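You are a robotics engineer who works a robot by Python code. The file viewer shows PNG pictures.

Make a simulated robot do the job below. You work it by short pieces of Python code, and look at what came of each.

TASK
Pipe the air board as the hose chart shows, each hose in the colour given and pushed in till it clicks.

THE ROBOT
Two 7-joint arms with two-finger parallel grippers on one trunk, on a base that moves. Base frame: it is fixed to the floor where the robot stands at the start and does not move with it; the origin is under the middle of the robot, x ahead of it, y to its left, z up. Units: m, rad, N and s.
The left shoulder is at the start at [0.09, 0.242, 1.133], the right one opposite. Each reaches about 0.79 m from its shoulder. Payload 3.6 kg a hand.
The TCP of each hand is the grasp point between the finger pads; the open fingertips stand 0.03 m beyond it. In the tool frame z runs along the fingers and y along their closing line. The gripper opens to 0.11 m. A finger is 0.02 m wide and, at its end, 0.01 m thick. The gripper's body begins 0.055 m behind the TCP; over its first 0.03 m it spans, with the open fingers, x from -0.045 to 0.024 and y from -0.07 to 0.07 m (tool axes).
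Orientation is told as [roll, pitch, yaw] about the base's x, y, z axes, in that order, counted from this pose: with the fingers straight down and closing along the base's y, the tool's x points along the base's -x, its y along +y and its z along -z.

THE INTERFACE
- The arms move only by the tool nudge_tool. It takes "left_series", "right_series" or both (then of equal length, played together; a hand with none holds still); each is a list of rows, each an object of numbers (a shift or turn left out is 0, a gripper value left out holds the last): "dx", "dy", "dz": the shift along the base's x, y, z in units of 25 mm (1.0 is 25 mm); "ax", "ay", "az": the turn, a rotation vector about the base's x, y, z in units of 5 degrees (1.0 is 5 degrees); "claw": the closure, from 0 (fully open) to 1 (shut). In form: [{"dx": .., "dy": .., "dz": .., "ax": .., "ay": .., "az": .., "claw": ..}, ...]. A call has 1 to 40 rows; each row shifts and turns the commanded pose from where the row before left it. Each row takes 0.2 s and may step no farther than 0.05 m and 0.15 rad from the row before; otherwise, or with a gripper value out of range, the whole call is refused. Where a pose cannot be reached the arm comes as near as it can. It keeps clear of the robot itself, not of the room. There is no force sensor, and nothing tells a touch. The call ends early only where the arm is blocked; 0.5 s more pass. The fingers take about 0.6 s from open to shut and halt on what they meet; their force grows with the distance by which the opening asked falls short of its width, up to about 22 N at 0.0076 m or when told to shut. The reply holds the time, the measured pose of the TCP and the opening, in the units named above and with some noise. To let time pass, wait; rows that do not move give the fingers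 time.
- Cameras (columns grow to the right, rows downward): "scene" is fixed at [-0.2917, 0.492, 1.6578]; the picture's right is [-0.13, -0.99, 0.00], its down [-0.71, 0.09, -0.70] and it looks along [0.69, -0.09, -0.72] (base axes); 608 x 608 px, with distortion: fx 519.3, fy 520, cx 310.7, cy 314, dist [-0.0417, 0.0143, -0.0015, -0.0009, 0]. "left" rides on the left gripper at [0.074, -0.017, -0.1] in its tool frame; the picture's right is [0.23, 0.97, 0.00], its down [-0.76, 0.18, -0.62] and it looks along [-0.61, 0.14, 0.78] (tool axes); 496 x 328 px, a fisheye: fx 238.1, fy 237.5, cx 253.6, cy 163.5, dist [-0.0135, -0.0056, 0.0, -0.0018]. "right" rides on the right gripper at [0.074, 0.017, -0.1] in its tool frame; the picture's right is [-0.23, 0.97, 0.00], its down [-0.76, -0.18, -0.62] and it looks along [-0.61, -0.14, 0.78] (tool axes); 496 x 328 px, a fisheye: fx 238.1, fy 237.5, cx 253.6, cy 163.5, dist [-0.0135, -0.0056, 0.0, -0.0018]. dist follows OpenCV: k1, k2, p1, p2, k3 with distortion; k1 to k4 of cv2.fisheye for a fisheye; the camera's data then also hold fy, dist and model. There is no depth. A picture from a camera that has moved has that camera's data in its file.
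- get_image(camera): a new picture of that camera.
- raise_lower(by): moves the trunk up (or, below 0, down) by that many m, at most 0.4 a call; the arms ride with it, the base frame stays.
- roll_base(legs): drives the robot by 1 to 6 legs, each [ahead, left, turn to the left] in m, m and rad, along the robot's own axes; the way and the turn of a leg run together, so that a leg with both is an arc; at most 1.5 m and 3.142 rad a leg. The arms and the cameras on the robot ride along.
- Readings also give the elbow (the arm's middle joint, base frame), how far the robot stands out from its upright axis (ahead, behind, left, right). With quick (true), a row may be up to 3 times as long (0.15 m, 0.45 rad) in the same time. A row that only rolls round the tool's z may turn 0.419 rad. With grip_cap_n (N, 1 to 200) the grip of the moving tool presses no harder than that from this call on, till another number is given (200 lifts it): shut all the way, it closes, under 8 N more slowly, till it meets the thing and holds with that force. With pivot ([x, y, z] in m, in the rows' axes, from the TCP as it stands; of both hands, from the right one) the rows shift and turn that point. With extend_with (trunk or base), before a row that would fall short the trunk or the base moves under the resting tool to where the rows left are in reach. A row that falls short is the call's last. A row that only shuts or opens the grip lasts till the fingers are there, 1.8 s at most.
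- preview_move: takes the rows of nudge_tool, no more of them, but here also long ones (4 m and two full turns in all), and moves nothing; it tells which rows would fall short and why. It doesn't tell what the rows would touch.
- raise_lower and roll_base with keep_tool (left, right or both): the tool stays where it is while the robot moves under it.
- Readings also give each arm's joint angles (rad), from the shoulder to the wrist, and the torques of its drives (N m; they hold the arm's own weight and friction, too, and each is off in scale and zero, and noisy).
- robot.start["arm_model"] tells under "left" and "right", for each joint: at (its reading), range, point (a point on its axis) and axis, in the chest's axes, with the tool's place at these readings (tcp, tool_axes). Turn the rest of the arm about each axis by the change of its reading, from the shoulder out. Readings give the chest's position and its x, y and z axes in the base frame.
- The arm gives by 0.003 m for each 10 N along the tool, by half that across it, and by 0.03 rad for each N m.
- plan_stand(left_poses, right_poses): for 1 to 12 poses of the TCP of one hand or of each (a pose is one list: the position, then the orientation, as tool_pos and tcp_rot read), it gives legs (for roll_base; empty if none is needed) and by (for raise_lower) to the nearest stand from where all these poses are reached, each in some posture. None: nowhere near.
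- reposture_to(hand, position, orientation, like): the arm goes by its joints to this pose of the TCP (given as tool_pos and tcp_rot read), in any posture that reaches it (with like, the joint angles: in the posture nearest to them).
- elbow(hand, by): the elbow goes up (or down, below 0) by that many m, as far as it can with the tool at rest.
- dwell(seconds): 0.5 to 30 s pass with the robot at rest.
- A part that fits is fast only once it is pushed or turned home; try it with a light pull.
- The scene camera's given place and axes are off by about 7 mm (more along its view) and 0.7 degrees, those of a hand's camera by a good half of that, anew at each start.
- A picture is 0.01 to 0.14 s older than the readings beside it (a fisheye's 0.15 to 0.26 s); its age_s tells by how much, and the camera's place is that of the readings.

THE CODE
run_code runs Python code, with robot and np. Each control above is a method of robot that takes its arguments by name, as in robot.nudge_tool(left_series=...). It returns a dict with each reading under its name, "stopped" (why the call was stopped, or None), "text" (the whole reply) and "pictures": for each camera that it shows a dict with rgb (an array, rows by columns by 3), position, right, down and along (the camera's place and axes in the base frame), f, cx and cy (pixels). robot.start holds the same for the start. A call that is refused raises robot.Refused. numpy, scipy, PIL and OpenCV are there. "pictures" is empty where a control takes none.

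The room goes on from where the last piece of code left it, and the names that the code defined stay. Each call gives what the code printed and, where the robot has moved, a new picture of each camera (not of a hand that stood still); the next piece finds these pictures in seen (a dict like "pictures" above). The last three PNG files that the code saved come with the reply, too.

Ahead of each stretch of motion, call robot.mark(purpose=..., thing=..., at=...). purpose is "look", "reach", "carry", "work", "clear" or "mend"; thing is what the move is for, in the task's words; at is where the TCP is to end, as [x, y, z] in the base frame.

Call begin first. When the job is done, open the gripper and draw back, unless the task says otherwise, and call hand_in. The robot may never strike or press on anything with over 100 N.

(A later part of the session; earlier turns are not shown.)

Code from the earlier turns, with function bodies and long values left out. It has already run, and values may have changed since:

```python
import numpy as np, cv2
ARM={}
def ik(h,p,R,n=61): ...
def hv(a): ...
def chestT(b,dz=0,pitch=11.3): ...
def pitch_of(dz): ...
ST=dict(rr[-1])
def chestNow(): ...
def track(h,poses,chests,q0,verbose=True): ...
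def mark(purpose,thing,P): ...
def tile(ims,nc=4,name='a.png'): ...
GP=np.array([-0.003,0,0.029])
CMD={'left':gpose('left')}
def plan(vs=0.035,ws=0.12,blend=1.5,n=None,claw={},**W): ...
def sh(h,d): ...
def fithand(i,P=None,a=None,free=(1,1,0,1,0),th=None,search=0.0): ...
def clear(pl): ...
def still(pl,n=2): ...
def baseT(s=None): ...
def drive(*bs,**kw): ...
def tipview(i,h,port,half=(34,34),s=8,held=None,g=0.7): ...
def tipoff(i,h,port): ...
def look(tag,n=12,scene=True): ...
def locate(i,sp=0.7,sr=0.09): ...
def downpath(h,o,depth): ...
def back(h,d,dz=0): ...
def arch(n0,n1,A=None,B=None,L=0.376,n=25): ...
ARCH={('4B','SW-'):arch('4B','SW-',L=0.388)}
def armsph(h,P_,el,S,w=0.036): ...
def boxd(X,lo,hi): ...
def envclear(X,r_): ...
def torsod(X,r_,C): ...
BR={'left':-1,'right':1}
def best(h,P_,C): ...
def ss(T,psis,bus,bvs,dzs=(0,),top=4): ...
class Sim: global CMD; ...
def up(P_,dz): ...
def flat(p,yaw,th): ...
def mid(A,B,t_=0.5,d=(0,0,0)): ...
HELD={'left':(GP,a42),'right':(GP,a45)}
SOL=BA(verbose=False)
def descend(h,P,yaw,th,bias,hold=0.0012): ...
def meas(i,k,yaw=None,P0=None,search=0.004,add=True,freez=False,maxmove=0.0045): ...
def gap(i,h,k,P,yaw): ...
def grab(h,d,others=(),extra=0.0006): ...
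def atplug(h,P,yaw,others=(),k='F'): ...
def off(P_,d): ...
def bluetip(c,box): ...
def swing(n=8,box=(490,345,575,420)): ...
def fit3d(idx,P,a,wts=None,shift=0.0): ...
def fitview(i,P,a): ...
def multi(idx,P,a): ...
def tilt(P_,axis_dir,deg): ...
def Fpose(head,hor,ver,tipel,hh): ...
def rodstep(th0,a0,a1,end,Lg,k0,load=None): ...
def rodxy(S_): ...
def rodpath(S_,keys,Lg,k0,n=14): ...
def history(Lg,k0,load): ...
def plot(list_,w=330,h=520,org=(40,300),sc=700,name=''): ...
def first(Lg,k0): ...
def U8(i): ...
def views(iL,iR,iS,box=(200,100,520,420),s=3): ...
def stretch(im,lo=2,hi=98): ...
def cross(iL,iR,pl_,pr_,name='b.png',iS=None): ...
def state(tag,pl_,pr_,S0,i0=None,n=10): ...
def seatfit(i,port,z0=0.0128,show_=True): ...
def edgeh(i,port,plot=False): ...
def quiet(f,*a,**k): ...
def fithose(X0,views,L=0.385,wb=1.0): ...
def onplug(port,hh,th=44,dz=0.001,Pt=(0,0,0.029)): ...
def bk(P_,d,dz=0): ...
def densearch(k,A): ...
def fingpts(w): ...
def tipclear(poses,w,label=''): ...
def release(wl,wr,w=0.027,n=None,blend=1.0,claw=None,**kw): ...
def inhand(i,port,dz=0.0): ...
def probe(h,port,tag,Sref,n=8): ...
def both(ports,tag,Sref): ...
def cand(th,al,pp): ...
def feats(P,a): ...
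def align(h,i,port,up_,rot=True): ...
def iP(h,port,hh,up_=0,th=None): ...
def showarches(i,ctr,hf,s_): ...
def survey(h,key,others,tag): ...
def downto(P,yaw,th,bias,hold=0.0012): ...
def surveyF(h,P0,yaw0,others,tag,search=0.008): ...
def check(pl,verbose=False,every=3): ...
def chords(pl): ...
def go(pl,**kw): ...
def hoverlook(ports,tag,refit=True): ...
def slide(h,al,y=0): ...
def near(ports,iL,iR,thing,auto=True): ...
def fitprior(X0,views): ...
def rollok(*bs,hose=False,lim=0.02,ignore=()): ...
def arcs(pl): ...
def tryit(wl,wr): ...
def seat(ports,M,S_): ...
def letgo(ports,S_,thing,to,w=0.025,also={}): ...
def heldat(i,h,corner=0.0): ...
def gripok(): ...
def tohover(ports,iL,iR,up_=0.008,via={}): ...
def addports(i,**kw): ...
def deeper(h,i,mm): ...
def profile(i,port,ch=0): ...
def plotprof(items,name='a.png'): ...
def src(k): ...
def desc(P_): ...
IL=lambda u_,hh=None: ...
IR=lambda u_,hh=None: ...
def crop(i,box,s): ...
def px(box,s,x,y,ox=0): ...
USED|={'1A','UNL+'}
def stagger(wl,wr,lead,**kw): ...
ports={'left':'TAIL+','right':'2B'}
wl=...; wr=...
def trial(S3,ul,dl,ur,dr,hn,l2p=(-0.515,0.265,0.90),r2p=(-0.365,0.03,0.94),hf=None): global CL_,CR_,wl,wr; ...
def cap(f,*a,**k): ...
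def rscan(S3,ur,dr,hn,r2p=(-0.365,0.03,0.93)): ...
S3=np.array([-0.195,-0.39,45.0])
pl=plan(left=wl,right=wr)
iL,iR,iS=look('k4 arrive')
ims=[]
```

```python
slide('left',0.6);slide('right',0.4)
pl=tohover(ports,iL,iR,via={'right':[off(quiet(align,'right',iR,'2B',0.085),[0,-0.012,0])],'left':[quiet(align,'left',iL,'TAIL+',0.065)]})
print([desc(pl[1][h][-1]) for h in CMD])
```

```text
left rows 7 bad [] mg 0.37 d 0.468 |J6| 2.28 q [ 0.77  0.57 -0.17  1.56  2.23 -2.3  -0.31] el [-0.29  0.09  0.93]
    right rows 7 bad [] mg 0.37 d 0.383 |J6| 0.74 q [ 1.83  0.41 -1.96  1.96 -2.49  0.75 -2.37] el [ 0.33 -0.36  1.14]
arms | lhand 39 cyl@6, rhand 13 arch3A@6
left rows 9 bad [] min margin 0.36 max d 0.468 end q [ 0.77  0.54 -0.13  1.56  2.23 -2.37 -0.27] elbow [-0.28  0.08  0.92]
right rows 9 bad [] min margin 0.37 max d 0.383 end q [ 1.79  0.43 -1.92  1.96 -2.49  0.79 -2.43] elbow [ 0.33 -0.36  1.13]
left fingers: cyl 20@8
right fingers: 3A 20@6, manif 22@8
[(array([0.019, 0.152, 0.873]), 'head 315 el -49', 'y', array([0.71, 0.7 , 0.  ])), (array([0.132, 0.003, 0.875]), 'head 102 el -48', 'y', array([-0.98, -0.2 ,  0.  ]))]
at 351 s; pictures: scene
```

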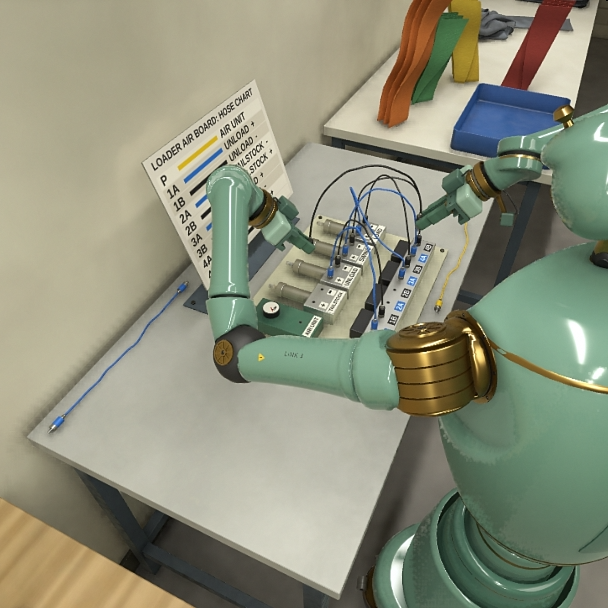

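```python
go(still(pl,3));gripok()
iL,iR,iS=hoverlook(ports,'k4 hover')
for h,i in(('left',iL),('right',iR)): print(h,np.round(tipoff(i,h,ports[h])*1e3,2))
```

```text
left err mm [ 0.2  1.1 -0.2] deg [-0.13  0.47 -0.  ] w 0.0125
right err mm [-3.2  1.2  0.9] deg [ 0.67 -0.15  0.05] w 0.0125
w [0.0125, 0.0125]
shot 279 left k4 hover
shot 280 right k4 hover
shot 281 scene k4 hover
shot 279 ports ['P', '2A', 'TAIL+', 'TAIL-', 'AIR']
  located 279 [ 0.29 -1.05 -0.9  -0.13  0.03 -0.04] rms px 0.10
shot 279 in hand P [-2.82 -0.07 29.58] theta 41.1 side 0.0 rms 14.2
   slid mm 0.27
left TAIL+ tip-port mm [-0.42 -0.03  6.42] axis lean deg [-0.2 -0.1]
shot 280 ports ['P', '2A', '2B']
  located 280 [-0.12  0.75  0.03 -0.03  0.    0.02] rms px 0.01
shot 280 in hand P [-1.23  0.   29.19] theta 42.9 side 0.0 rms 17.8
   slid mm 0.05
right 2B tip-port mm [-1.88  0.13  8.91] axis lean deg [0.1 0.2]
left [-0.42 -0.03  6.42]
right [-1.88  0.13  8.91]
at 354 s; pictures: scene, right, left, a.png, b.png
```

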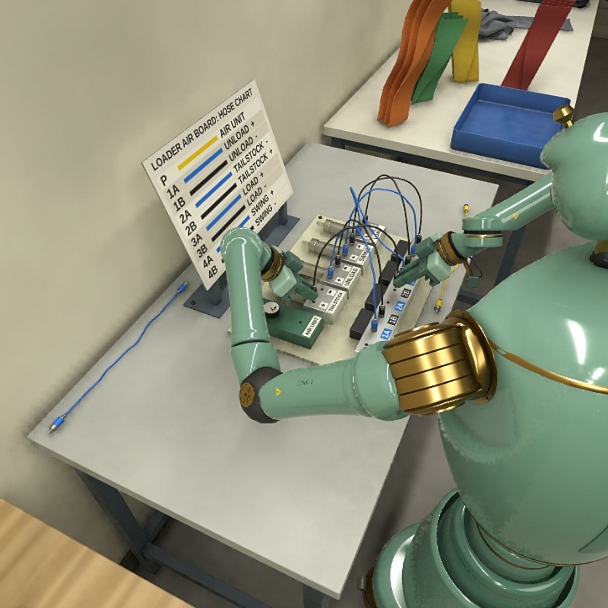

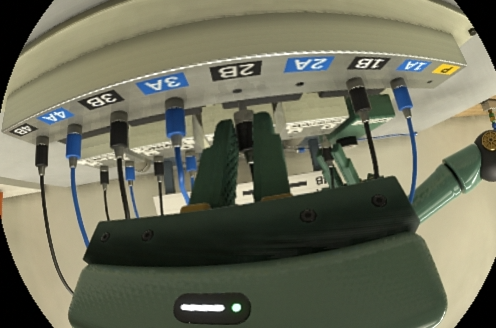

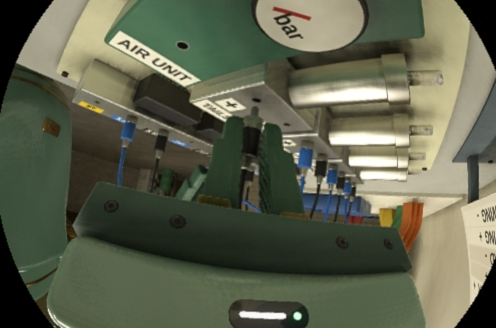

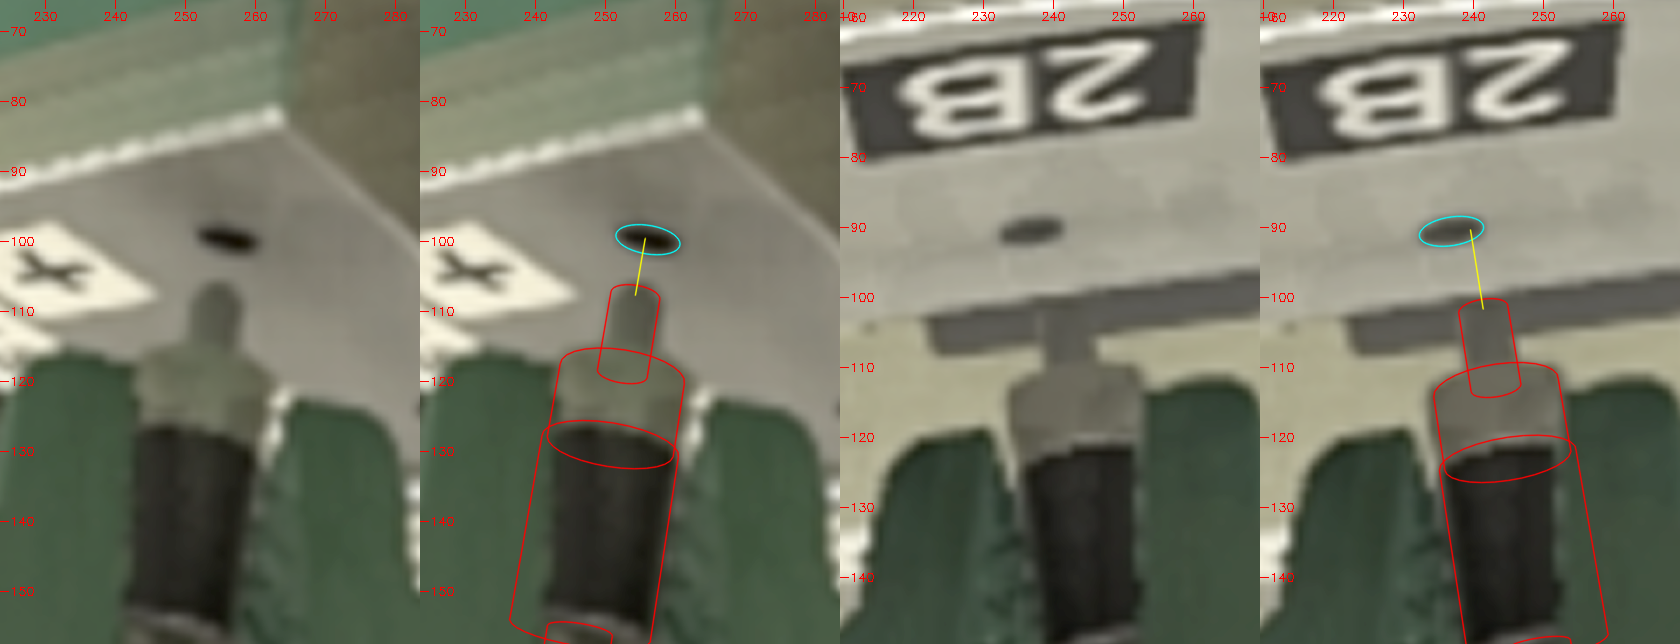

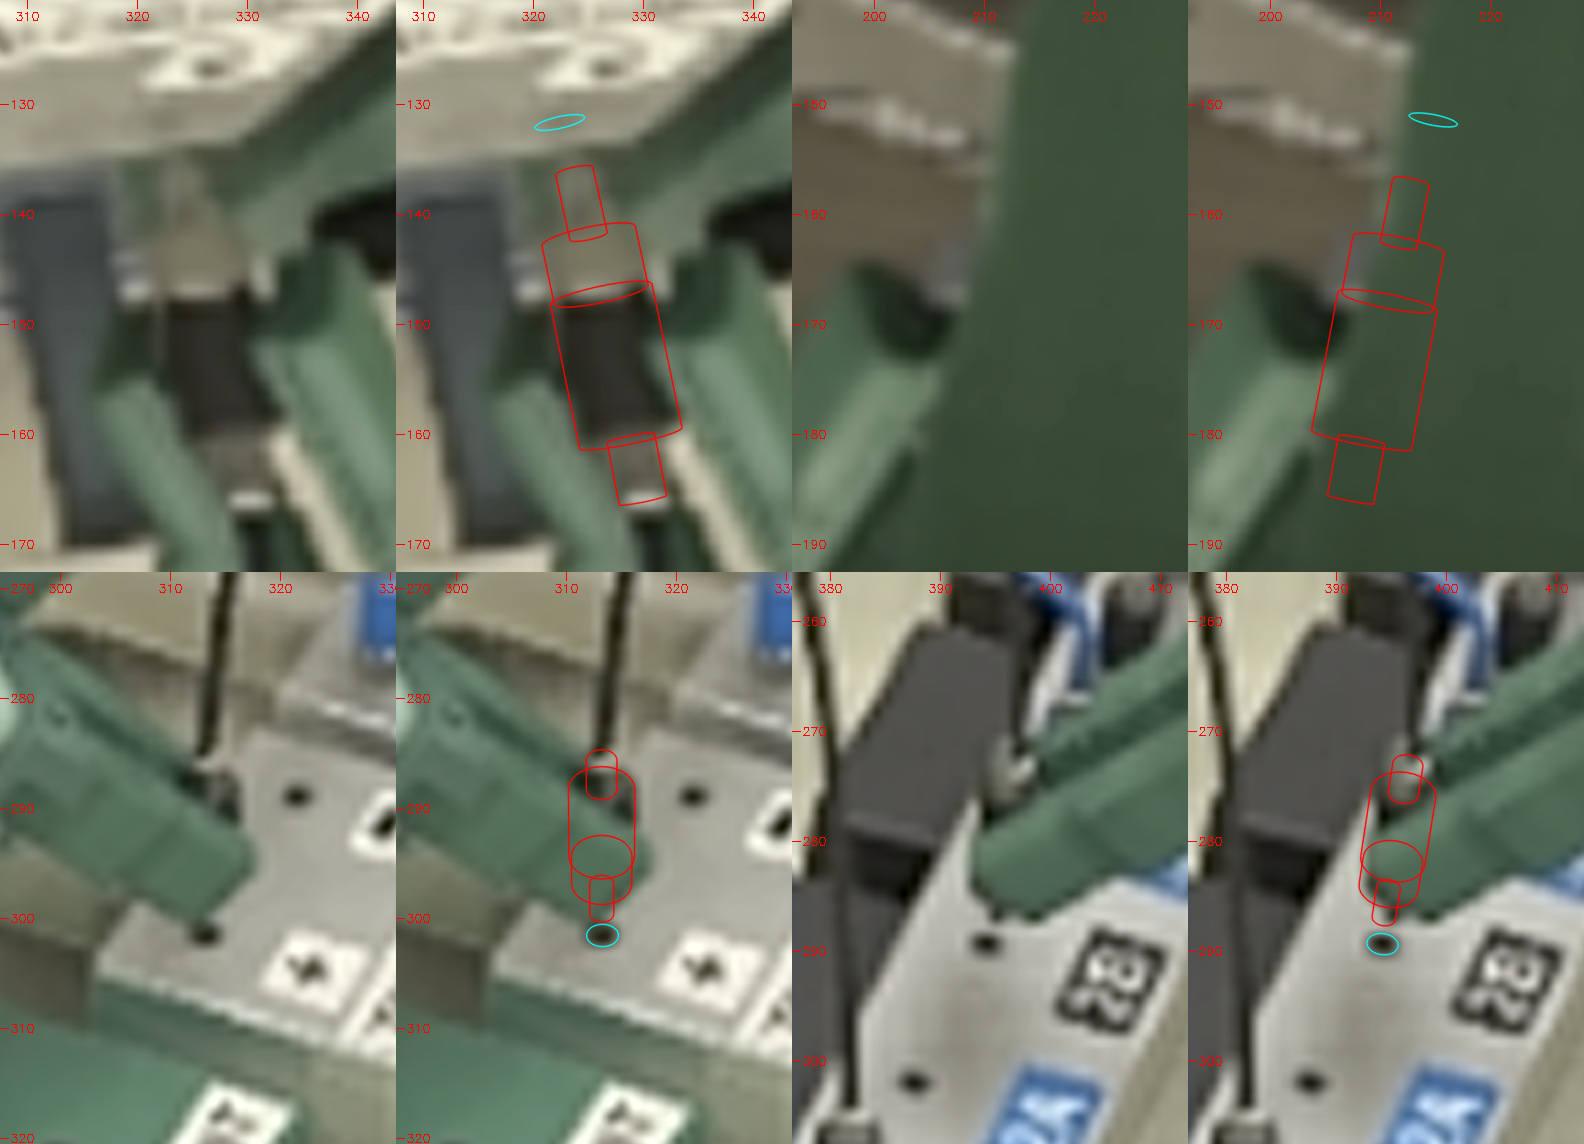

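```python
def seat2(ports,M,S_):
    z0={h:CMD[h][0][2]-M[h]['o'][2] for h in ports}
    W={h:downpath(h,M[h]['o'],0.005) for h in ports};quiet(go,still(plan(n=4,blend=0,**W),1));m=both(ports,'in',S_)
    def pic(m): tile(sum([tipview(m[h]['i'],h,p_,half=(30,38),s=7) for h,p_ in ports.items()],[]),4,'a.png')
    if any(m[h]['o'][2]>-0.0012 for h in ports): print('NOT IN');pic(m);return None
    # refine the zero-force height with the reading taken in the port
    for h in ports:
        z1=CMD[h][0][2]-m[h]['o'][2]+m[h]['F'][2]*0.00042;print(h,'z0 shift mm %.2f'%((z1-z0[h])*1e3));z0[h]=min(z0[h],(z0[h]+z1)/2)
    quiet(go,still(plan(n=4,**{h:[sh(h,[0,0,z0[h]-(0.0185 if h=='left' else 0.0175)-CMD[h][0][2]])] for h in ports}),1));m=both(ports,'home',S_)
    if any(m[h]['e']>8.35 or m[h]['F'][2]<12.5 for h in ports): print('NOT HOME?');pic(m);return m,z0
    quiet(go,still(plan(n=3,**{h:[sh(h,[0,0,z0[h]+m[h]['o'][2]+0.0013-CMD[h][0][2]])] for h in ports}),1));m=both(ports,'light pull',S_);pic(m);return m,z0
slide('left',0.15)
M={h:dict(o=tipoff(i,h,ports[h])) for h,i in(('left',iL),('right',iR))};S0=dict(ST)
mark('work','black hose into 2B and TAILSTOCK +',sh('left',[0,0,-0.016]))
out=seat2(ports,M,S0)
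```

```text
>> left TAIL+ in t 355.4 tip [-0.08  0.51 -1.8 ] edge 8.1 F [ 0.1 -1.5  4.4] w 0.0125 ports 3
>> right 2B in t 355.4 tip [ 0.14  0.87 -2.11] edge 9.4 F [-2.1  2.1  6.3] w 0.0125 ports 2
left z0 shift mm -1.35
right z0 shift mm -0.25
>> left TAIL+ home t 356.4 tip [ 0.49 -0.46 -8.36] edge 8.1 F [ 2.4  2.  19.2] w 0.0125 ports 2
>> right 2B home t 356.4 tip [ 0.32  0.93 -9.11] edge 7.6 F [ 0.4 -0.8 17.7] w 0.0125 ports 2
>> left TAIL+ light pull t 357.6 tip [ 0.11  0.18 -8.33] edge 8.2 F [ 3.   0.6 -9.6] w 0.0125 ports 2
>> right 2B light pull t 357.6 tip [ 0.31  0.82 -9.18] edge 7.9 F [-1.7 -1.5 -1. ] w 0.0125 ports 2
left TAIL+ tip-port mm [ 0.11  0.18 -8.33] axis lean deg [-0.2  0.2]
right 2B tip-port mm [ 0.31  0.82 -9.18] axis lean deg [-0.1  0. ]
at 358 s; pictures: scene, right, left, a.png
```

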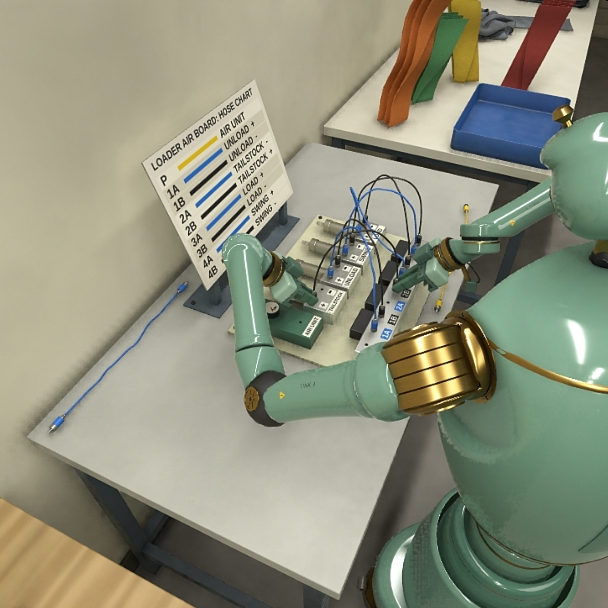

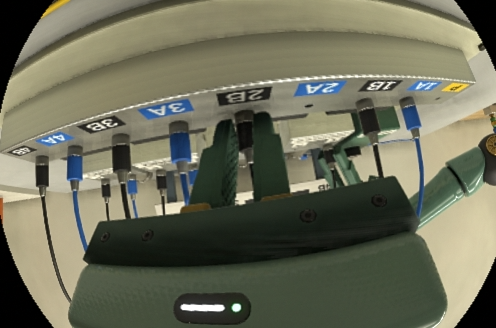

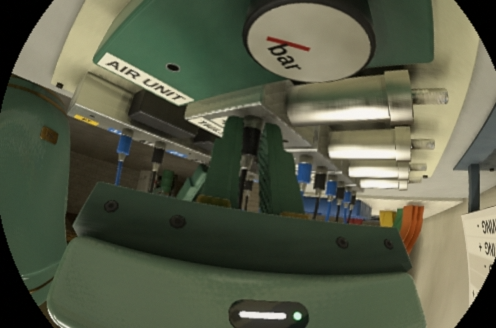

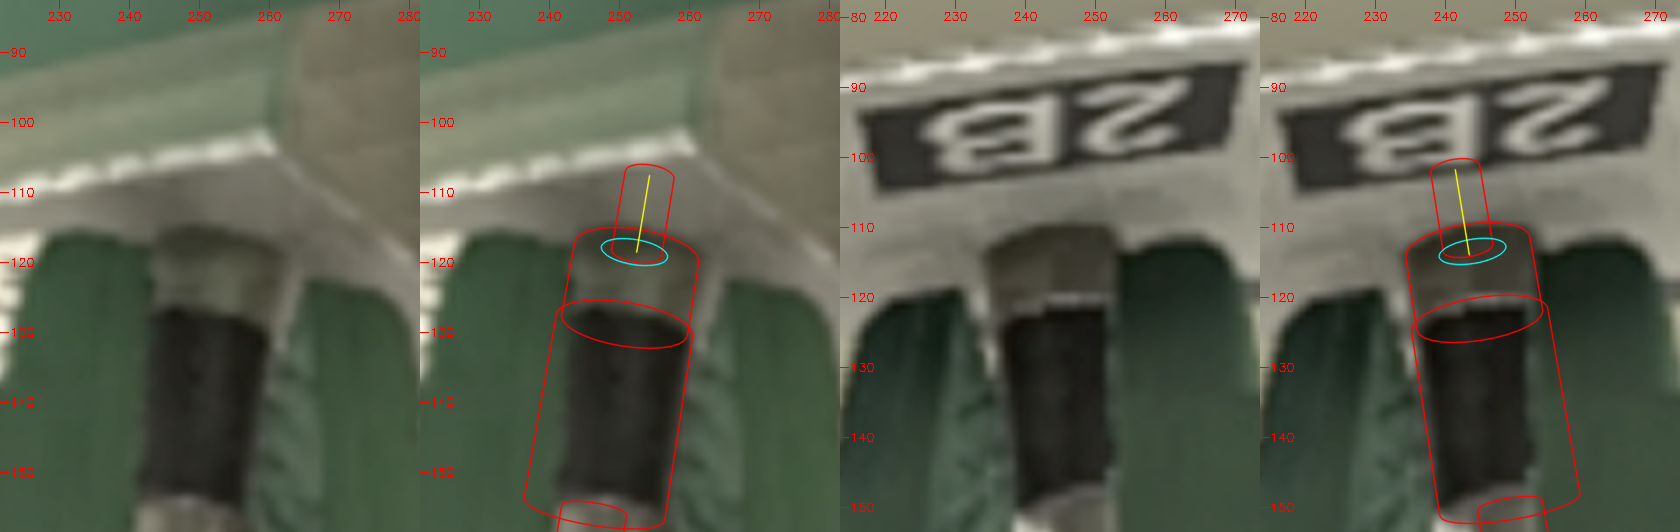

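```python
quiet(go,still(plan(n=1,left=[sh('left',[0,0,-0.0012])],right=[sh('right',[0,0,0.0009])]),2));m=both(ports,'light pull2',S0)
USED|={'2B','TAIL+'};ARCH[('2B','TAIL+')]=arch('2B','TAIL+',L=0.385)
plotprof([(m['left']['i'],'TAIL+'),(m['right']['i'],'2B'),(m['right']['i'],'3A'),(m['right']['i'],'1B')])
```

```text
>> left TAIL+ light pull2 t 358.4 tip [ 0.36 -0.33 -7.77] edge 8.9 F [-1.  -1.7 -5.9] w 0.0125 ports 2
>> right 2B light pull2 t 358.4 tip [ 0.42  0.58 -9.05] edge 7.9 F [-1.2 -1.7 -3.9] w 0.0125 ports 2
at 358 s; pictures: scene, a.png
```

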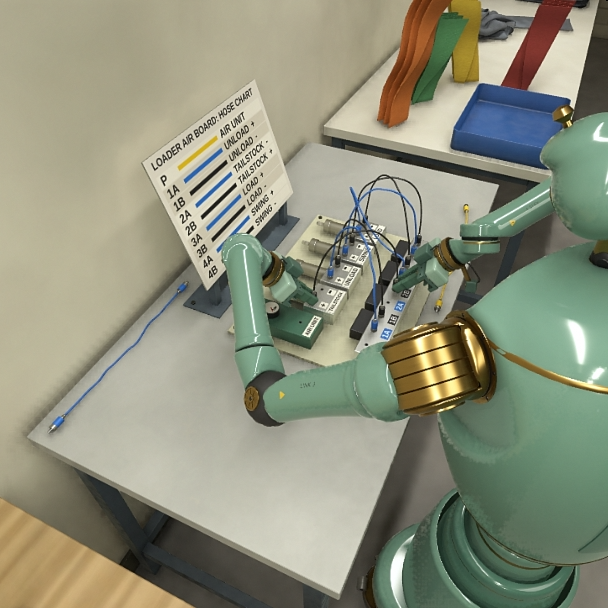

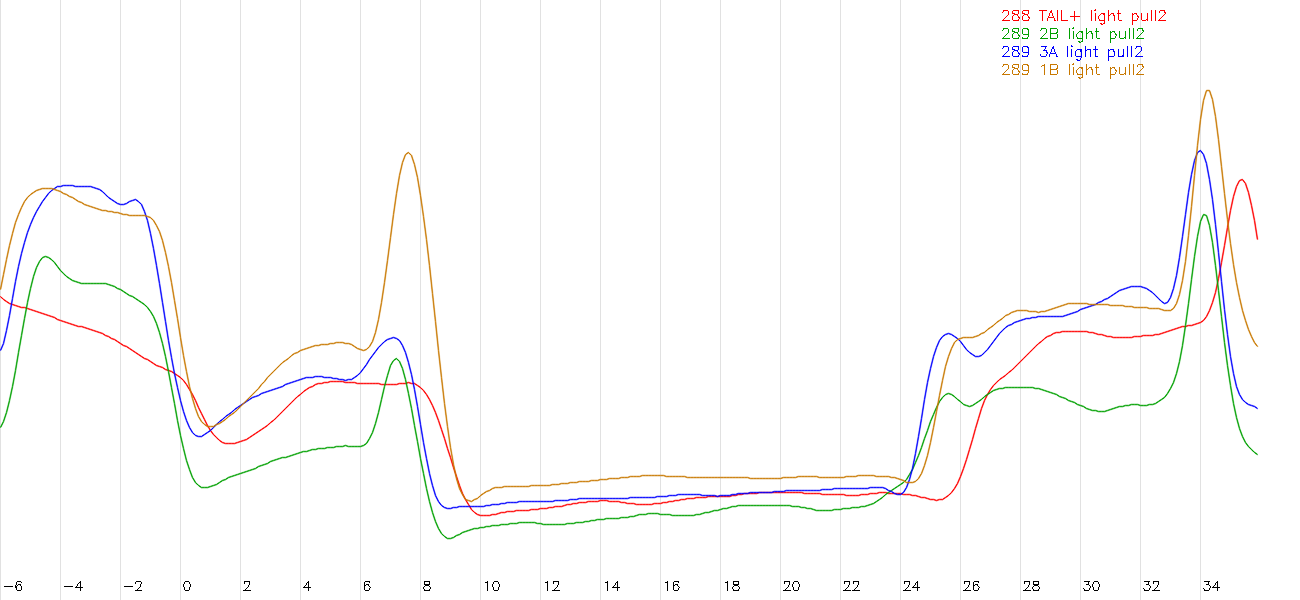

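```python
z0=out[1];print((CMD['left'][0][2]-z0['left'])*1e3)
mark('mend','black hose, far plug into TAILSTOCK + again',sh('left',[0,0,-0.01]))
quiet(go,still(plan(n=2,left=[sh('left',[0,0,0.0082])],right=[sh('right',[0,0,-0.001])]),1));m=both({'left':'TAIL+'},'clear',S0)
o=m['left']['o'];tile(tipview(m['left']['i'],'left','TAIL+',half=(30,38),s=7),2)
```

```text
-8.259240752106267
>> left TAIL+ clear t 359.5 tip [ 1.31 -0.05  2.02] edge 11.0 F [0.6 0.5 0.4] w 0.0125 ports 4
left TAIL+ tip-port mm [ 1.31 -0.05  2.02] axis lean deg [ 0.3 -0.1]
at 359 s; pictures: scene, left, a.png
```

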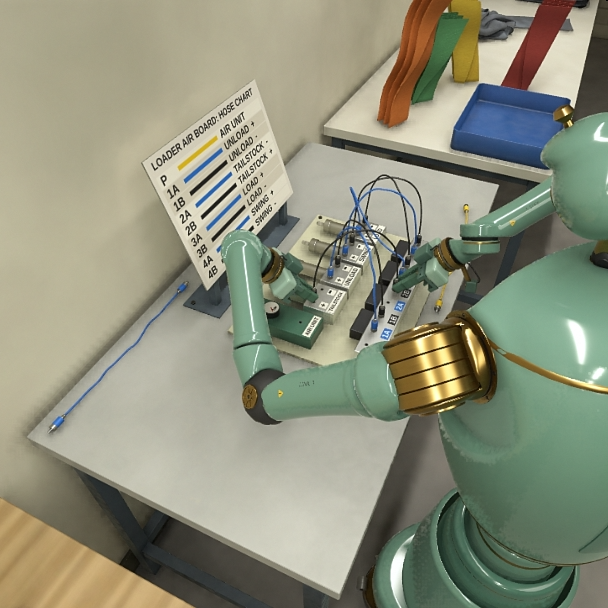

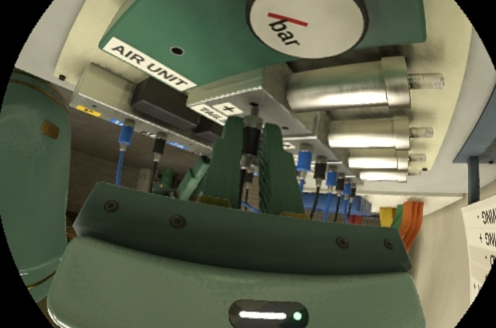

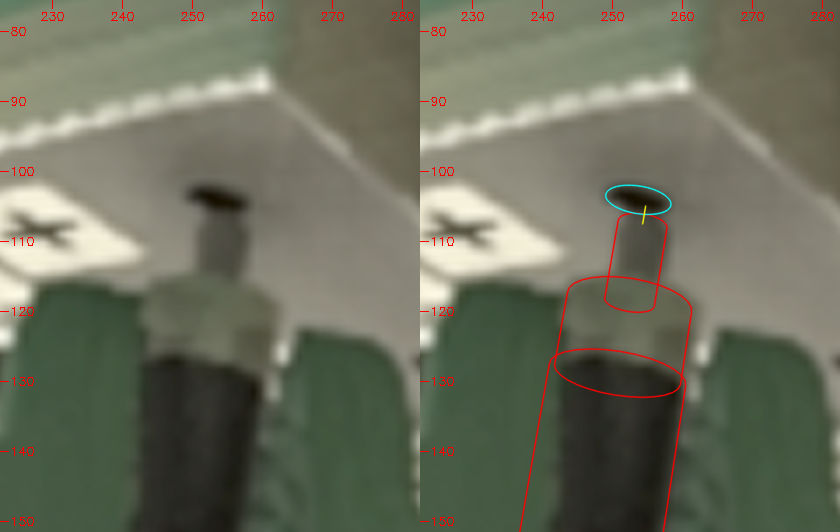

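```python
p1={'left':'TAIL+'};zl=z0['left']
mark('work','black hose into TAILSTOCK +',sh('left',[0,0,-0.012]))
quiet(go,still(plan(n=3,blend=0,left=[sh('left',[-0.0008,0,-0.0005]),sh('left',[-0.0008,0,-0.0068])]),1));m=both(p1,'in',S0)
if m['left']['o'][2]<-0.0013:
    quiet(go,still(plan(n=4,left=[sh('left',[0,0,zl-0.0187-CMD['left'][0][2]])]),1));m=both(p1,'home',S0);ih=m['left']['i']
    if m['left']['e']<=8.35 and m['left']['F'][2]>12:
        quiet(go,still(plan(n=3,left=[sh('left',[0,0,zl-0.0098-CMD['left'][0][2]])]),1));m=both(p1,'light pull',S0)
tile(tipview(m['left']['i'],'left','TAIL+',half=(30,38),s=7),2)
plotprof([(ih,'TAIL+'),(m['left']['i'],'TAIL+'),(284,'TAIL+'),(288,'TAIL+')],'b.png')
```

```text
>> left TAIL+ in t 360.4 tip [ 0.28 -0.22 -3.34] edge 6.8 F [-0.1 -0.   6.9] w 0.0125 ports 2
>> left TAIL+ home t 361.5 tip [ 0.55 -0.64 -9.02] edge 7.6 F [-0.6 -2.6 17.5] w 0.0125 ports 2
>> left TAIL+ light pull t 362.5 tip [-0.06  0.51 -8.5 ] edge 7.9 F [ 3.5  0.9 -1.9] w 0.0125 ports 2
left TAIL+ tip-port mm [-0.06  0.51 -8.5 ] axis lean deg [ 0.2 -0. ]
at 363 s; pictures: scene, left, a.png, b.png
```

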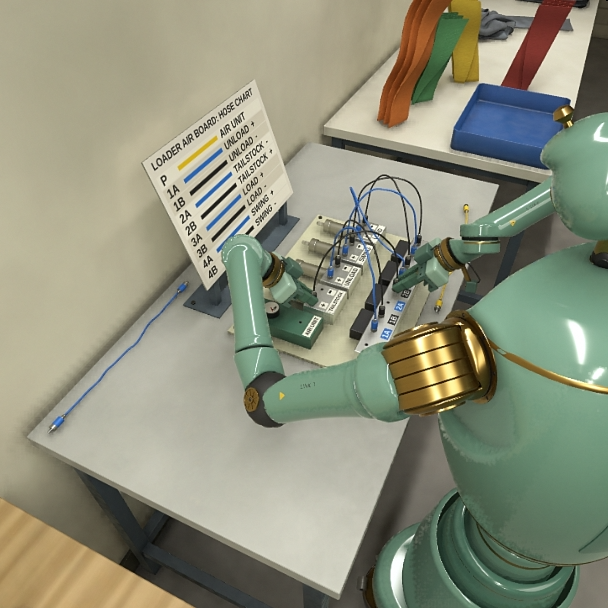

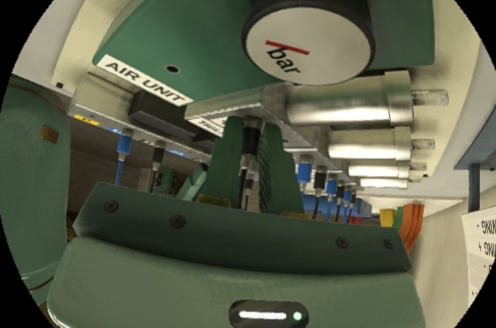

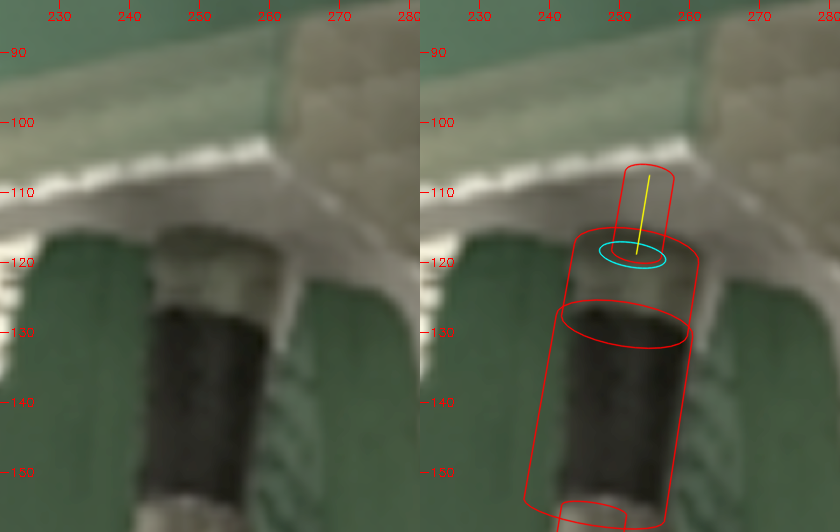

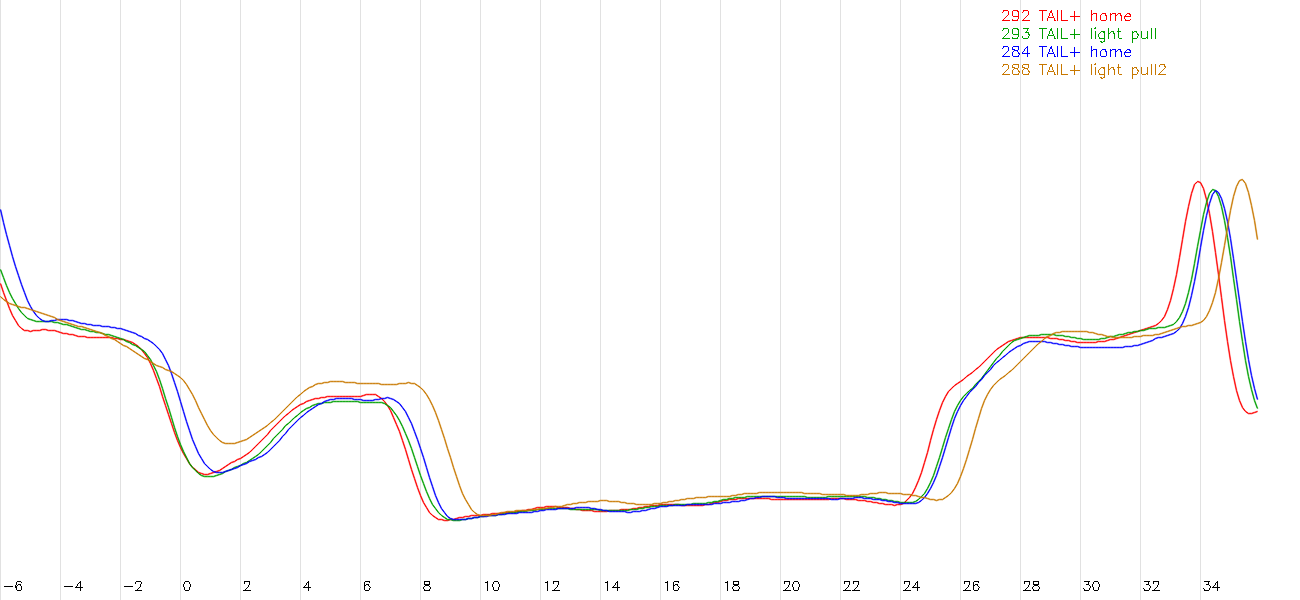

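```python
print(np.round(ARM['left']['rg'],2) if 'rg' in ARM['left'] else ARM['left'].keys())
S3=baseT();print(S3);Pb=SOL['pl'][('bb',0)];C=chestNow()
f_=lambda x:'None' if x is None else 'mg %.2f d %.3f arm %.3f %s hand %.3f %s tor %.2f el %s q %s'%(x['mg'],x['d'],*x['arm'],*x['hand'],x['tor'],np.round(x['el'],2),np.round(x['q'],2))
for b_ in(S3,(-0.22,-0.36,40),(-0.25,-0.35,45),(-0.25,-0.35,55)):
    C_=chestT(b_,0,pitch_of(0))
    for yaw in(150,158,165):
        print(np.round(b_,2),yaw,f_(best('left',flat(Pb,yaw,41),C_)))
```

```text
[[-1.15  2.97]
 [-0.4   2.57]
 [-2.57  2.57]
 [ 0.03  2.51]
 [-2.86  2.86]
 [-2.86  2.86]
 [-3.    3.  ]]
[-0.1886 -0.3874 44.6033]
[-0.19 -0.39 44.6 ] 150 mg 0.31 d 0.577 arm 0.067 table hand 0.028 wall tor 0.40 el [-0.37  0.15  1.09] q [ 1.61  1.1  -2.18  0.78  1.47 -1.29 -0.87]
[-0.19 -0.39 44.6 ] 158 mg 0.08 d 0.596 arm 0.054 wall hand 0.017 wall tor 0.40 el [-0.32  0.15  1.07] q [ 1.58  0.92 -2.43  0.49  1.86 -1.27 -0.94]
[-0.19 -0.39 44.6 ] 165 None
[-0.22 -0.36 40.  ] 150 mg 0.52 d 0.544 arm 0.067 table hand 0.028 wall tor 0.39 el [-0.42  0.17  1.1 ] q [ 1.6   1.31 -2.05  1.09  1.36 -1.47 -0.66]
[-0.22 -0.36 40.  ] 158 mg 0.48 d 0.563 arm 0.054 wall hand 0.017 wall tor 0.40 el [-0.39  0.18  1.1 ] q [ 1.57  1.22 -2.05  0.93  1.5  -1.53 -0.63]
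[-0.22 -0.36 40.  ] 165 mg 0.26 d 0.581 arm 0.041 wall hand 0.007 wall tor 0.40 el [-0.36  0.19  1.09] q [ 1.59  1.1  -2.18  0.73  1.69 -1.54 -0.63]
[-0.25 -0.35 45.  ] 150 mg 0.52 d 0.545 arm 0.067 table hand 0.028 wall tor 0.38 el [-0.44  0.18  1.1 ] q [ 1.63  1.13 -2.05  1.08  1.41 -1.57 -0.58]
[-0.25 -0.35 45.  ] 158 mg 0.46 d 0.565 arm 0.054 wall hand 0.017 wall tor 0.38 el [-0.41  0.19  1.09] q [ 1.6   1.04 -2.05  0.91  1.54 -1.63 -0.55]
[-0.25 -0.35 45.  ] 165 mg 0.24 d 0.583 arm 0.041 wall hand 0.007 wall tor 0.39 el [-0.37  0.19  1.09] q [ 1.65  0.9  -2.3   0.71  1.81 -1.58 -0.57]
[-0.25 -0.35 55.  ] 150 mg 0.39 d 0.570 arm 0.067 table hand 0.028 wall tor 0.36 el [-0.43  0.17  1.08] q [ 1.61  0.8  -2.05  0.86  1.46 -1.55 -0.67]
[-0.25 -0.35 55.  ] 158 mg 0.14 d 0.591 arm 0.054 wall hand 0.017 wall tor 0.37 el [-0.38  0.17  1.08] q [ 1.63  0.63 -2.3   0.59  1.77 -1.51 -0.7 ]
[-0.25 -0.35 55.  ] 165 None
at 363 s; pictures: none, as the robot has not moved
```

```python
BBg=flat(Pb,151,41);BBpre=off(BBg,[0.006,-0.012,0.035])
bl=back('left',0.05,0.004);br=back('right',0.05,0.004)
wlA=[bl,flat([-0.13,0.235,0.94],139,105),flat([-0.35,0.39,0.90],148,58),BBpre]
RW=flat([0.17,-0.17,1.02],350,70)
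wrA=[br,mid(br,RW,0.4,(0.01,-0.02,0.0)),RW]
s=Sim();s.arms(left=wlA,right=wrA);s.arms(left=[BBg])
D1=flat([-0.455,0.33,0.81],170,41);s.arms(left=[D1]);D1b=flat([-0.455,0.33,0.807],200,41);s.arms(left=[D1b])
D2=flat([-0.515,0.29,0.84],203,55);D3=flat([-0.555,0.19,0.86],212,68);D4=flat([-0.55,0.09,0.865],220,76)
s.arms(left=[D2,D3,D4])
def tract(path,X,L=0.41):
    X=np.array(X,float);o=[]
    for a,b in zip(path[:-1],path[1:]):
        for t in np.linspace(0,1,20):
            p=np.array(a)*(1-t)+np.array(b)*t;d=np.linalg.norm(X-p)
            if d>L: X=p+(X-p)*L/d
            o.append((X.copy(),np.degrees(np.arctan2(*(X-p)[::-1]))))
    return o
o=tract([x[0][:2] for x in(BBg,D1,D2,D3,D4)],[-0.03,0.475]);print([(np.round(x,3),round(a)) for x,a in o[19::20]],min(np.linalg.norm(x-[-0.07,0.44]) for x,a in o))
```

```text
left rows 19 bad [] mg 0.35 d 0.555 |J6| 1.81 q [ 0.81  1.11 -0.51  1.    0.89 -1.81 -0.96] el [-0.41  0.12  1.02]
    right rows 19 bad [] mg 0.01 d 0.379 |J6| 0.29 q [ 2.63  0.24 -2.09  2.08 -1.57  1.55  2.01] el [ 0.23 -0.38  1.36]
arms | lhand 24 arch2B@0, rhand 18 arch3A@0
    left rows 2 bad [] mg 0.75 d 0.577 |J6| 1.62 q [ 0.89  1.03 -0.6   0.79  0.78 -1.62 -1.04] el [-0.38  0.13  1.01]
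arms | lhand 26 wall@1
    left rows 6 bad [] mg 0.56 d 0.568 |J6| 1.71 q [ 0.36  1.3  -0.43  1.47  1.48 -2.3  -0.09] el [-0.47  0.09  1.04]
arms | lhand 37 wall@0
    left rows 6 bad [] mg 0.29 d 0.565 |J6| 2.36 q [ 0.93  1.13 -0.85  0.9   1.79 -2.55  0.23] el [-0.4   0.13  1.03]
arms | 
    left rows 11 bad [] mg 0.19 d 0.556 |J6| 1.20 q [ 1.03  2.38 -1.62  2.09  2.02 -1.23 -0.06] el [-0.57 -0.09  1.27]
arms | 
[(array([-0.069,  0.468]), 20), (array([-0.135,  0.443]), 22), (array([-0.206,  0.406]), 32), (array([-0.251,  0.371]), 43)] 0.025956701927473954
at 363 s; pictures: none, as the robot has not moved
```

```python
def qs(h,ps,C=None,q0=None,step=2):
    o=track(h,ps,[C or chestNow()]*len(ps),ST[h+'_joint angles'] if q0 is None else q0,False)
    for j,x in enumerate(o):
        if j%step==0 or j==len(o)-1: print('  ',j,None if x is None else (np.round(x[0],2),np.round(x[1],2),round(x[2],2)))
    return o
pl=plan(right=wrA);qs('right',pl[1]['right'])
for X,a,Dp in(((-0.251,0.371),43,D4),((-0.235,0.34),58,flat([-0.45,0.0,0.865],238,78)),((-0.206,0.406),32,D3)):
    print(X,a);res=ss([('right',flat(np.r_[X,0.807],a,43)),('left',Dp)],[85,95,105,115],[-0.31,-0.27,-0.23,-0.19],[-0.345,-0.365],top=3)
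```

```text
0 (array([ 1.88,  0.41, -2.05,  1.98, -2.53,  0.69, -2.26]), array([ 0.33, -0.36,  1.15]), np.float64(0.33))
   2 (array([ 2.04,  0.48, -2.09,  2.11, -2.36,  0.68, -2.38]), array([ 0.33, -0.38,  1.2 ]), np.float64(0.41))
   4 (array([ 2.27,  0.45, -2.22,  2.13, -1.97,  0.61, -2.73]), array([ 0.31, -0.39,  1.26]), np.float64(0.28))
   6 (array([ 1.37,  0.54, -1.11,  2.13, -2.53,  1.92,  2.56]), array([ 0.33, -0.41,  1.04]), np.float64(0.33))
   8 (array([ 1.54,  0.53, -1.19,  2.12, -2.46,  2.04,  2.38]), array([ 0.34, -0.4 ,  1.08]), np.float64(0.39))
   10 (array([ 1.69,  0.5 , -1.28,  2.09, -2.42,  2.17,  2.19]), array([ 0.34, -0.38,  1.12]), np.float64(0.42))
   12 (array([ 1.82,  0.45, -1.37,  2.08, -2.4 ,  2.29,  2.  ]), array([ 0.33, -0.37,  1.15]), np.float64(0.44))
   14 (array([ 1.95,  0.4 , -1.45,  2.08, -2.39,  2.4 ,  1.81]), array([ 0.32, -0.36,  1.19]), np.float64(0.44))
   16 (array([ 2.02,  0.37, -1.49,  2.08, -2.4 ,  2.46,  1.69]), array([ 0.31, -0.35,  1.21]), np.float64(0.4))
(-0.251, 0.371) 43
  1.20 (-0.27, -0.345, 115.0, 0.0) mg 0.55 d 0.54 el [-0.13  0.1   0.96] arm 0.072 table hand 0.146 wall tor 0.26 | mg 0.52 d 0.49 el [-0.67 -0.09  1.18] arm 0.161 wood hand 0.067 wood tor 0.22
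  1.20 (-0.23, -0.345, 115.0, 0.0) mg 0.53 d 0.56 el [-0.13  0.09  0.97] arm 0.071 arch1A hand 0.146 wall tor 0.26 | mg 0.52 d 0.49 el [-0.66 -0.11  1.18] arm 0.161 wood hand 0.067 wood tor 0.23
  1.20 (-0.27, -0.365, 115.0, 0.0) mg 0.59 d 0.55 el [-0.15  0.07  0.96] arm 0.072 table hand 0.146 wall tor 0.27 | mg 0.49 d 0.51 el [-0.66 -0.11  1.18] arm 0.161 wood hand 0.067 wood tor 0.22
(-0.235, 0.34) 58
  0.90 (-0.23, -0.365, 105.0, 0.0) mg 0.36 d 0.55 el [-0.11  0.01  0.93] arm 0.046 manif hand 0.129 cyl tor 0.22 | mg 0.52 d 0.39 el [-0.66 -0.09  1.2 ] arm 0.174 table hand 0.125 wood tor 0.16
  0.83 (-0.27, -0.345, 95.0, 0.0) mg 0.36 d 0.55 el [-0.1   0.02  0.96] arm 0.047 arch1A hand 0.129 cyl tor 0.21 | mg 0.33 d 0.33 el [-0.67 -0.02  1.22] arm 0.174 table hand 0.125 wood tor 0.12
  0.82 (-0.27, -0.365, 105.0, 0.0) mg 0.33 d 0.52 el [-0.15 -0.02  0.9 ] arm 0.046 manif hand 0.129 cyl tor 0.20 | mg 0.52 d 0.39 el [-0.67 -0.07  1.2 ] arm 0.174 table hand 0.125 wood tor 0.14
(-0.206, 0.406) 32
at 363 s; pictures: none, as the robot has not moved
```

```python
print(np.round(ARM['right']['rg'],2));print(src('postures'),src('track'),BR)
C_=chestT((-0.27,-0.345,110),0,pitch_of(0))
for yaw in(300,330,0,20,43,70,100,130,160,200,240,270):
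    W_=np.array([-0.30,0.20,0.807]);G_=W_+hv(yaw)*0.155
    x=best('right',flat(G_,yaw,43),C_);print(yaw,np.round(G_[:2],2),f_(x))
```

```text
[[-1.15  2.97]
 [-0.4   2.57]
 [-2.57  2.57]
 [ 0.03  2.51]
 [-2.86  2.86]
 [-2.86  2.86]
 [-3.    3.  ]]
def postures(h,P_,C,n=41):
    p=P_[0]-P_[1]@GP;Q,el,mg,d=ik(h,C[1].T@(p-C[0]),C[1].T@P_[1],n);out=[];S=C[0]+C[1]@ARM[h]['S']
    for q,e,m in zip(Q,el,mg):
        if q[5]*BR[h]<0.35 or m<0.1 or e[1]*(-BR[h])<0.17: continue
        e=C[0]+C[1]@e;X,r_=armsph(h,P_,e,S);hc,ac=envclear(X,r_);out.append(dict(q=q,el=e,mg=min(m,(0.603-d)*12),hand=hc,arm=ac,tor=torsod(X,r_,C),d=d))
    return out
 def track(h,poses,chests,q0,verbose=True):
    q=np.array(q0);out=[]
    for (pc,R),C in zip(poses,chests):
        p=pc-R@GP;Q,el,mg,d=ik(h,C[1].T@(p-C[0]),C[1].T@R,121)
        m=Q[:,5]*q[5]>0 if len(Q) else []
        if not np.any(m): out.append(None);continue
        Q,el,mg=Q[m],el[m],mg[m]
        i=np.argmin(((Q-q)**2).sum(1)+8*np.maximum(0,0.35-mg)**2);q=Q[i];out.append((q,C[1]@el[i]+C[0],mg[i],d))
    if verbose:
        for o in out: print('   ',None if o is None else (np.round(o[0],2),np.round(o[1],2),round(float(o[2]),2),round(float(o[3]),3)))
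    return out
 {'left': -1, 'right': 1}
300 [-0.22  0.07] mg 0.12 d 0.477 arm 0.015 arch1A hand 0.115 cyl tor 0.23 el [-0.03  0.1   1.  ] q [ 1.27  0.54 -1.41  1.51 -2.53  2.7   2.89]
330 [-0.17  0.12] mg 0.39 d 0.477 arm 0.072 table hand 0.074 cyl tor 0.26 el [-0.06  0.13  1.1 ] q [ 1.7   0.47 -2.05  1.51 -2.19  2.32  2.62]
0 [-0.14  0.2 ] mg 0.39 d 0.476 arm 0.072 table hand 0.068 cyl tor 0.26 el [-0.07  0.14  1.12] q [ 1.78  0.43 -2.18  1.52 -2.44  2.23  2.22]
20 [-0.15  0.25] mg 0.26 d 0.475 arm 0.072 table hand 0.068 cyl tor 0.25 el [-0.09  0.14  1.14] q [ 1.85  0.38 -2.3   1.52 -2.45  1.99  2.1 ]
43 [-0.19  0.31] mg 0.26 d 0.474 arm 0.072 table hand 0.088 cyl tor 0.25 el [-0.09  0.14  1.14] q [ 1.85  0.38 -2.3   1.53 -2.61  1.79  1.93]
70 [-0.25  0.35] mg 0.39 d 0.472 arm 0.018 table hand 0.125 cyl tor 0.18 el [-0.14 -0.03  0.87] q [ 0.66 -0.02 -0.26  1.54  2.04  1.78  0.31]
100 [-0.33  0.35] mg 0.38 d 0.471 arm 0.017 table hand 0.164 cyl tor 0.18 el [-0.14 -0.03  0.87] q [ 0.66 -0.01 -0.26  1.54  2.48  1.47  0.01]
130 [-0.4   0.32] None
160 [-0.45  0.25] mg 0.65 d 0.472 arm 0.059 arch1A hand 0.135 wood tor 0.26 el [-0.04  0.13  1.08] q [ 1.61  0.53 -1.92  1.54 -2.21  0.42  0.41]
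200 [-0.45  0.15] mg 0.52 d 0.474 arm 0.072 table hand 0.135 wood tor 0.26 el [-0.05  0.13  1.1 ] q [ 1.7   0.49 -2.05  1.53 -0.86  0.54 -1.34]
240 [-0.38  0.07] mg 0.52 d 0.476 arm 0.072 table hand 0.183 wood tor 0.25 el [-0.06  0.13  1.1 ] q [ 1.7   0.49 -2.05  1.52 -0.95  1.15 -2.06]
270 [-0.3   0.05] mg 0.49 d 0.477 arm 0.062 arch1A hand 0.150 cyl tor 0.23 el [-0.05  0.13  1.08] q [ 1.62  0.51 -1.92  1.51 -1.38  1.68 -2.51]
at 363 s; pictures: none, as the robot has not moved
```

```python
SIDE={'left':1,'right':-1}
def postures(h,P_,C,n=41):
    p=P_[0]-P_[1]@GP;Q,el,mg,d=ik(h,C[1].T@(p-C[0]),C[1].T@P_[1],n);out=[];S=C[0]+C[1]@ARM[h]['S']
    for q,e,m in zip(Q,el,mg):
        if q[5]*BR[h]<0.35 or m<0.1 or e[1]*SIDE[h]<0.17: continue
        e=C[0]+C[1]@e;X,r_=armsph(h,P_,e,S);hc,ac=envclear(X,r_);out.append(dict(q=q,el=e,mg=min(m,(0.603-d)*12),hand=hc,arm=ac,tor=torsod(X,r_,C),d=d))
    return out
BR['right']=-1
for yaw in(270,300,330,0,20,43,70,100):
    W_=np.array([-0.30,0.20,0.807]);G_=W_+hv(yaw)*0.155
    x=best('right',flat(G_,yaw,43),C_);print(yaw,np.round(G_[:2],2),f_(x))
for hf in(95,105,115,125):
    P_=iP('left','TAIL-',hf,-0.008);X,r_=armsph('left',P_,np.array([-0.25,0.1,1.05]),np.array([-0.35,-0.15,1.13]),0.025);print(hf,envclear(X,r_));tipclear([P_],0.025,'   ')
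for hn in(262,270,278,286):
    P_=iP('right','2A',hn,-0.008);X,r_=armsph('right',P_,np.array([0.25,-0.38,1.1]),np.array([0.0,-0.5,1.13]),0.025);print(hn,envclear(X,r_));tipclear([P_],0.025,'   ')
```

```text
270 [-0.3   0.05] mg 0.20 d 0.477 arm 0.022 arch1A hand 0.150 cyl tor 0.23 el [-0.03  0.11  1.02] q [ 1.36  0.55 -1.54  1.51  2.66 -1.96  1.91]
300 [-0.22  0.07] None
330 [-0.17  0.12] mg 0.21 d 0.477 arm 0.072 table hand 0.074 cyl tor 0.26 el [-0.07  0.14  1.12] q [ 1.78  0.43 -2.18  1.51  2.65 -2.18  1.07]
0 [-0.14  0.2 ] mg 0.47 d 0.476 arm 0.072 table hand 0.068 cyl tor 0.26 el [-0.06  0.13  1.1 ] q [ 1.7   0.47 -2.05  1.52  2.31 -2.39  0.76]
20 [-0.15  0.25] mg 0.52 d 0.475 arm 0.072 table hand 0.068 cyl tor 0.26 el [-0.06  0.13  1.1 ] q [ 1.7   0.48 -2.05  1.52  1.98 -2.26  0.38]
43 [-0.19  0.31] mg 0.52 d 0.474 arm 0.072 table hand 0.088 cyl tor 0.26 el [-0.06  0.13  1.1 ] q [ 1.7   0.48 -2.05  1.53  1.58 -2.01 -0.08]
70 [-0.25  0.35] mg 0.52 d 0.472 arm 0.072 table hand 0.125 cyl tor 0.26 el [-0.06  0.13  1.1 ] q [ 1.7   0.48 -2.05  1.54  1.19 -1.64 -0.57]
100 [-0.33  0.35] mg 0.52 d 0.471 arm 0.072 table hand 0.164 cyl tor 0.26 el [-0.06  0.13  1.1 ] q [ 1.7   0.49 -2.05  1.54  0.88 -1.19 -1.04]
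95 ((0.019369783859168217, 'arch2B'), (0.04892340773405946, 'chart'))
    fingers: 1A 16@0, 2B 16@0, cyl 5@0
105 ((0.015140620189953933, 'arch2B'), (0.05304490828670853, 'chart'))
    fingers: 1A 16@0, 2B 14@0, cyl 5@0
115 ((0.010801558335360261, 'arch2B'), (0.06001776891797891, 'arch2B'))
    fingers: 1A 18@0, 2B 11@0, cyl 5@0
125 ((0.005028406734213075, 'arch2B'), (0.05325905523106302, 'arch2B'))
    fingers: 1A 20@0, 2B 6@0, cyl 5@0
262 ((0.01825481027691759, 'arch1B'), (0.07549099363320999, 'arch1B'))
    fingers: 1B 16@0, 2B 16@0, manif 5@0, valves 23@0
270 ((0.021735487151716554, 'arch2B'), (0.08023497799237012, 'arch2B'))
    fingers: 1B 16@0, 2B 16@0, manif 5@0, valves 25@0
278 ((0.01803207951611982, 'arch2B'), (0.07517426918408629, 'arch2B'))
    fingers: 1B 16@0, 2B 16@0, manif 5@0, valves 23@0
286 ((0.014499901288975296, 'arch2B'), (0.06988096792443288, 'arch2B'))
    fingers: 1B 17@0, 2B 14@0, manif 5@0, valves 21@0
at 363 s; pictures: none, as the robot has not moved
```

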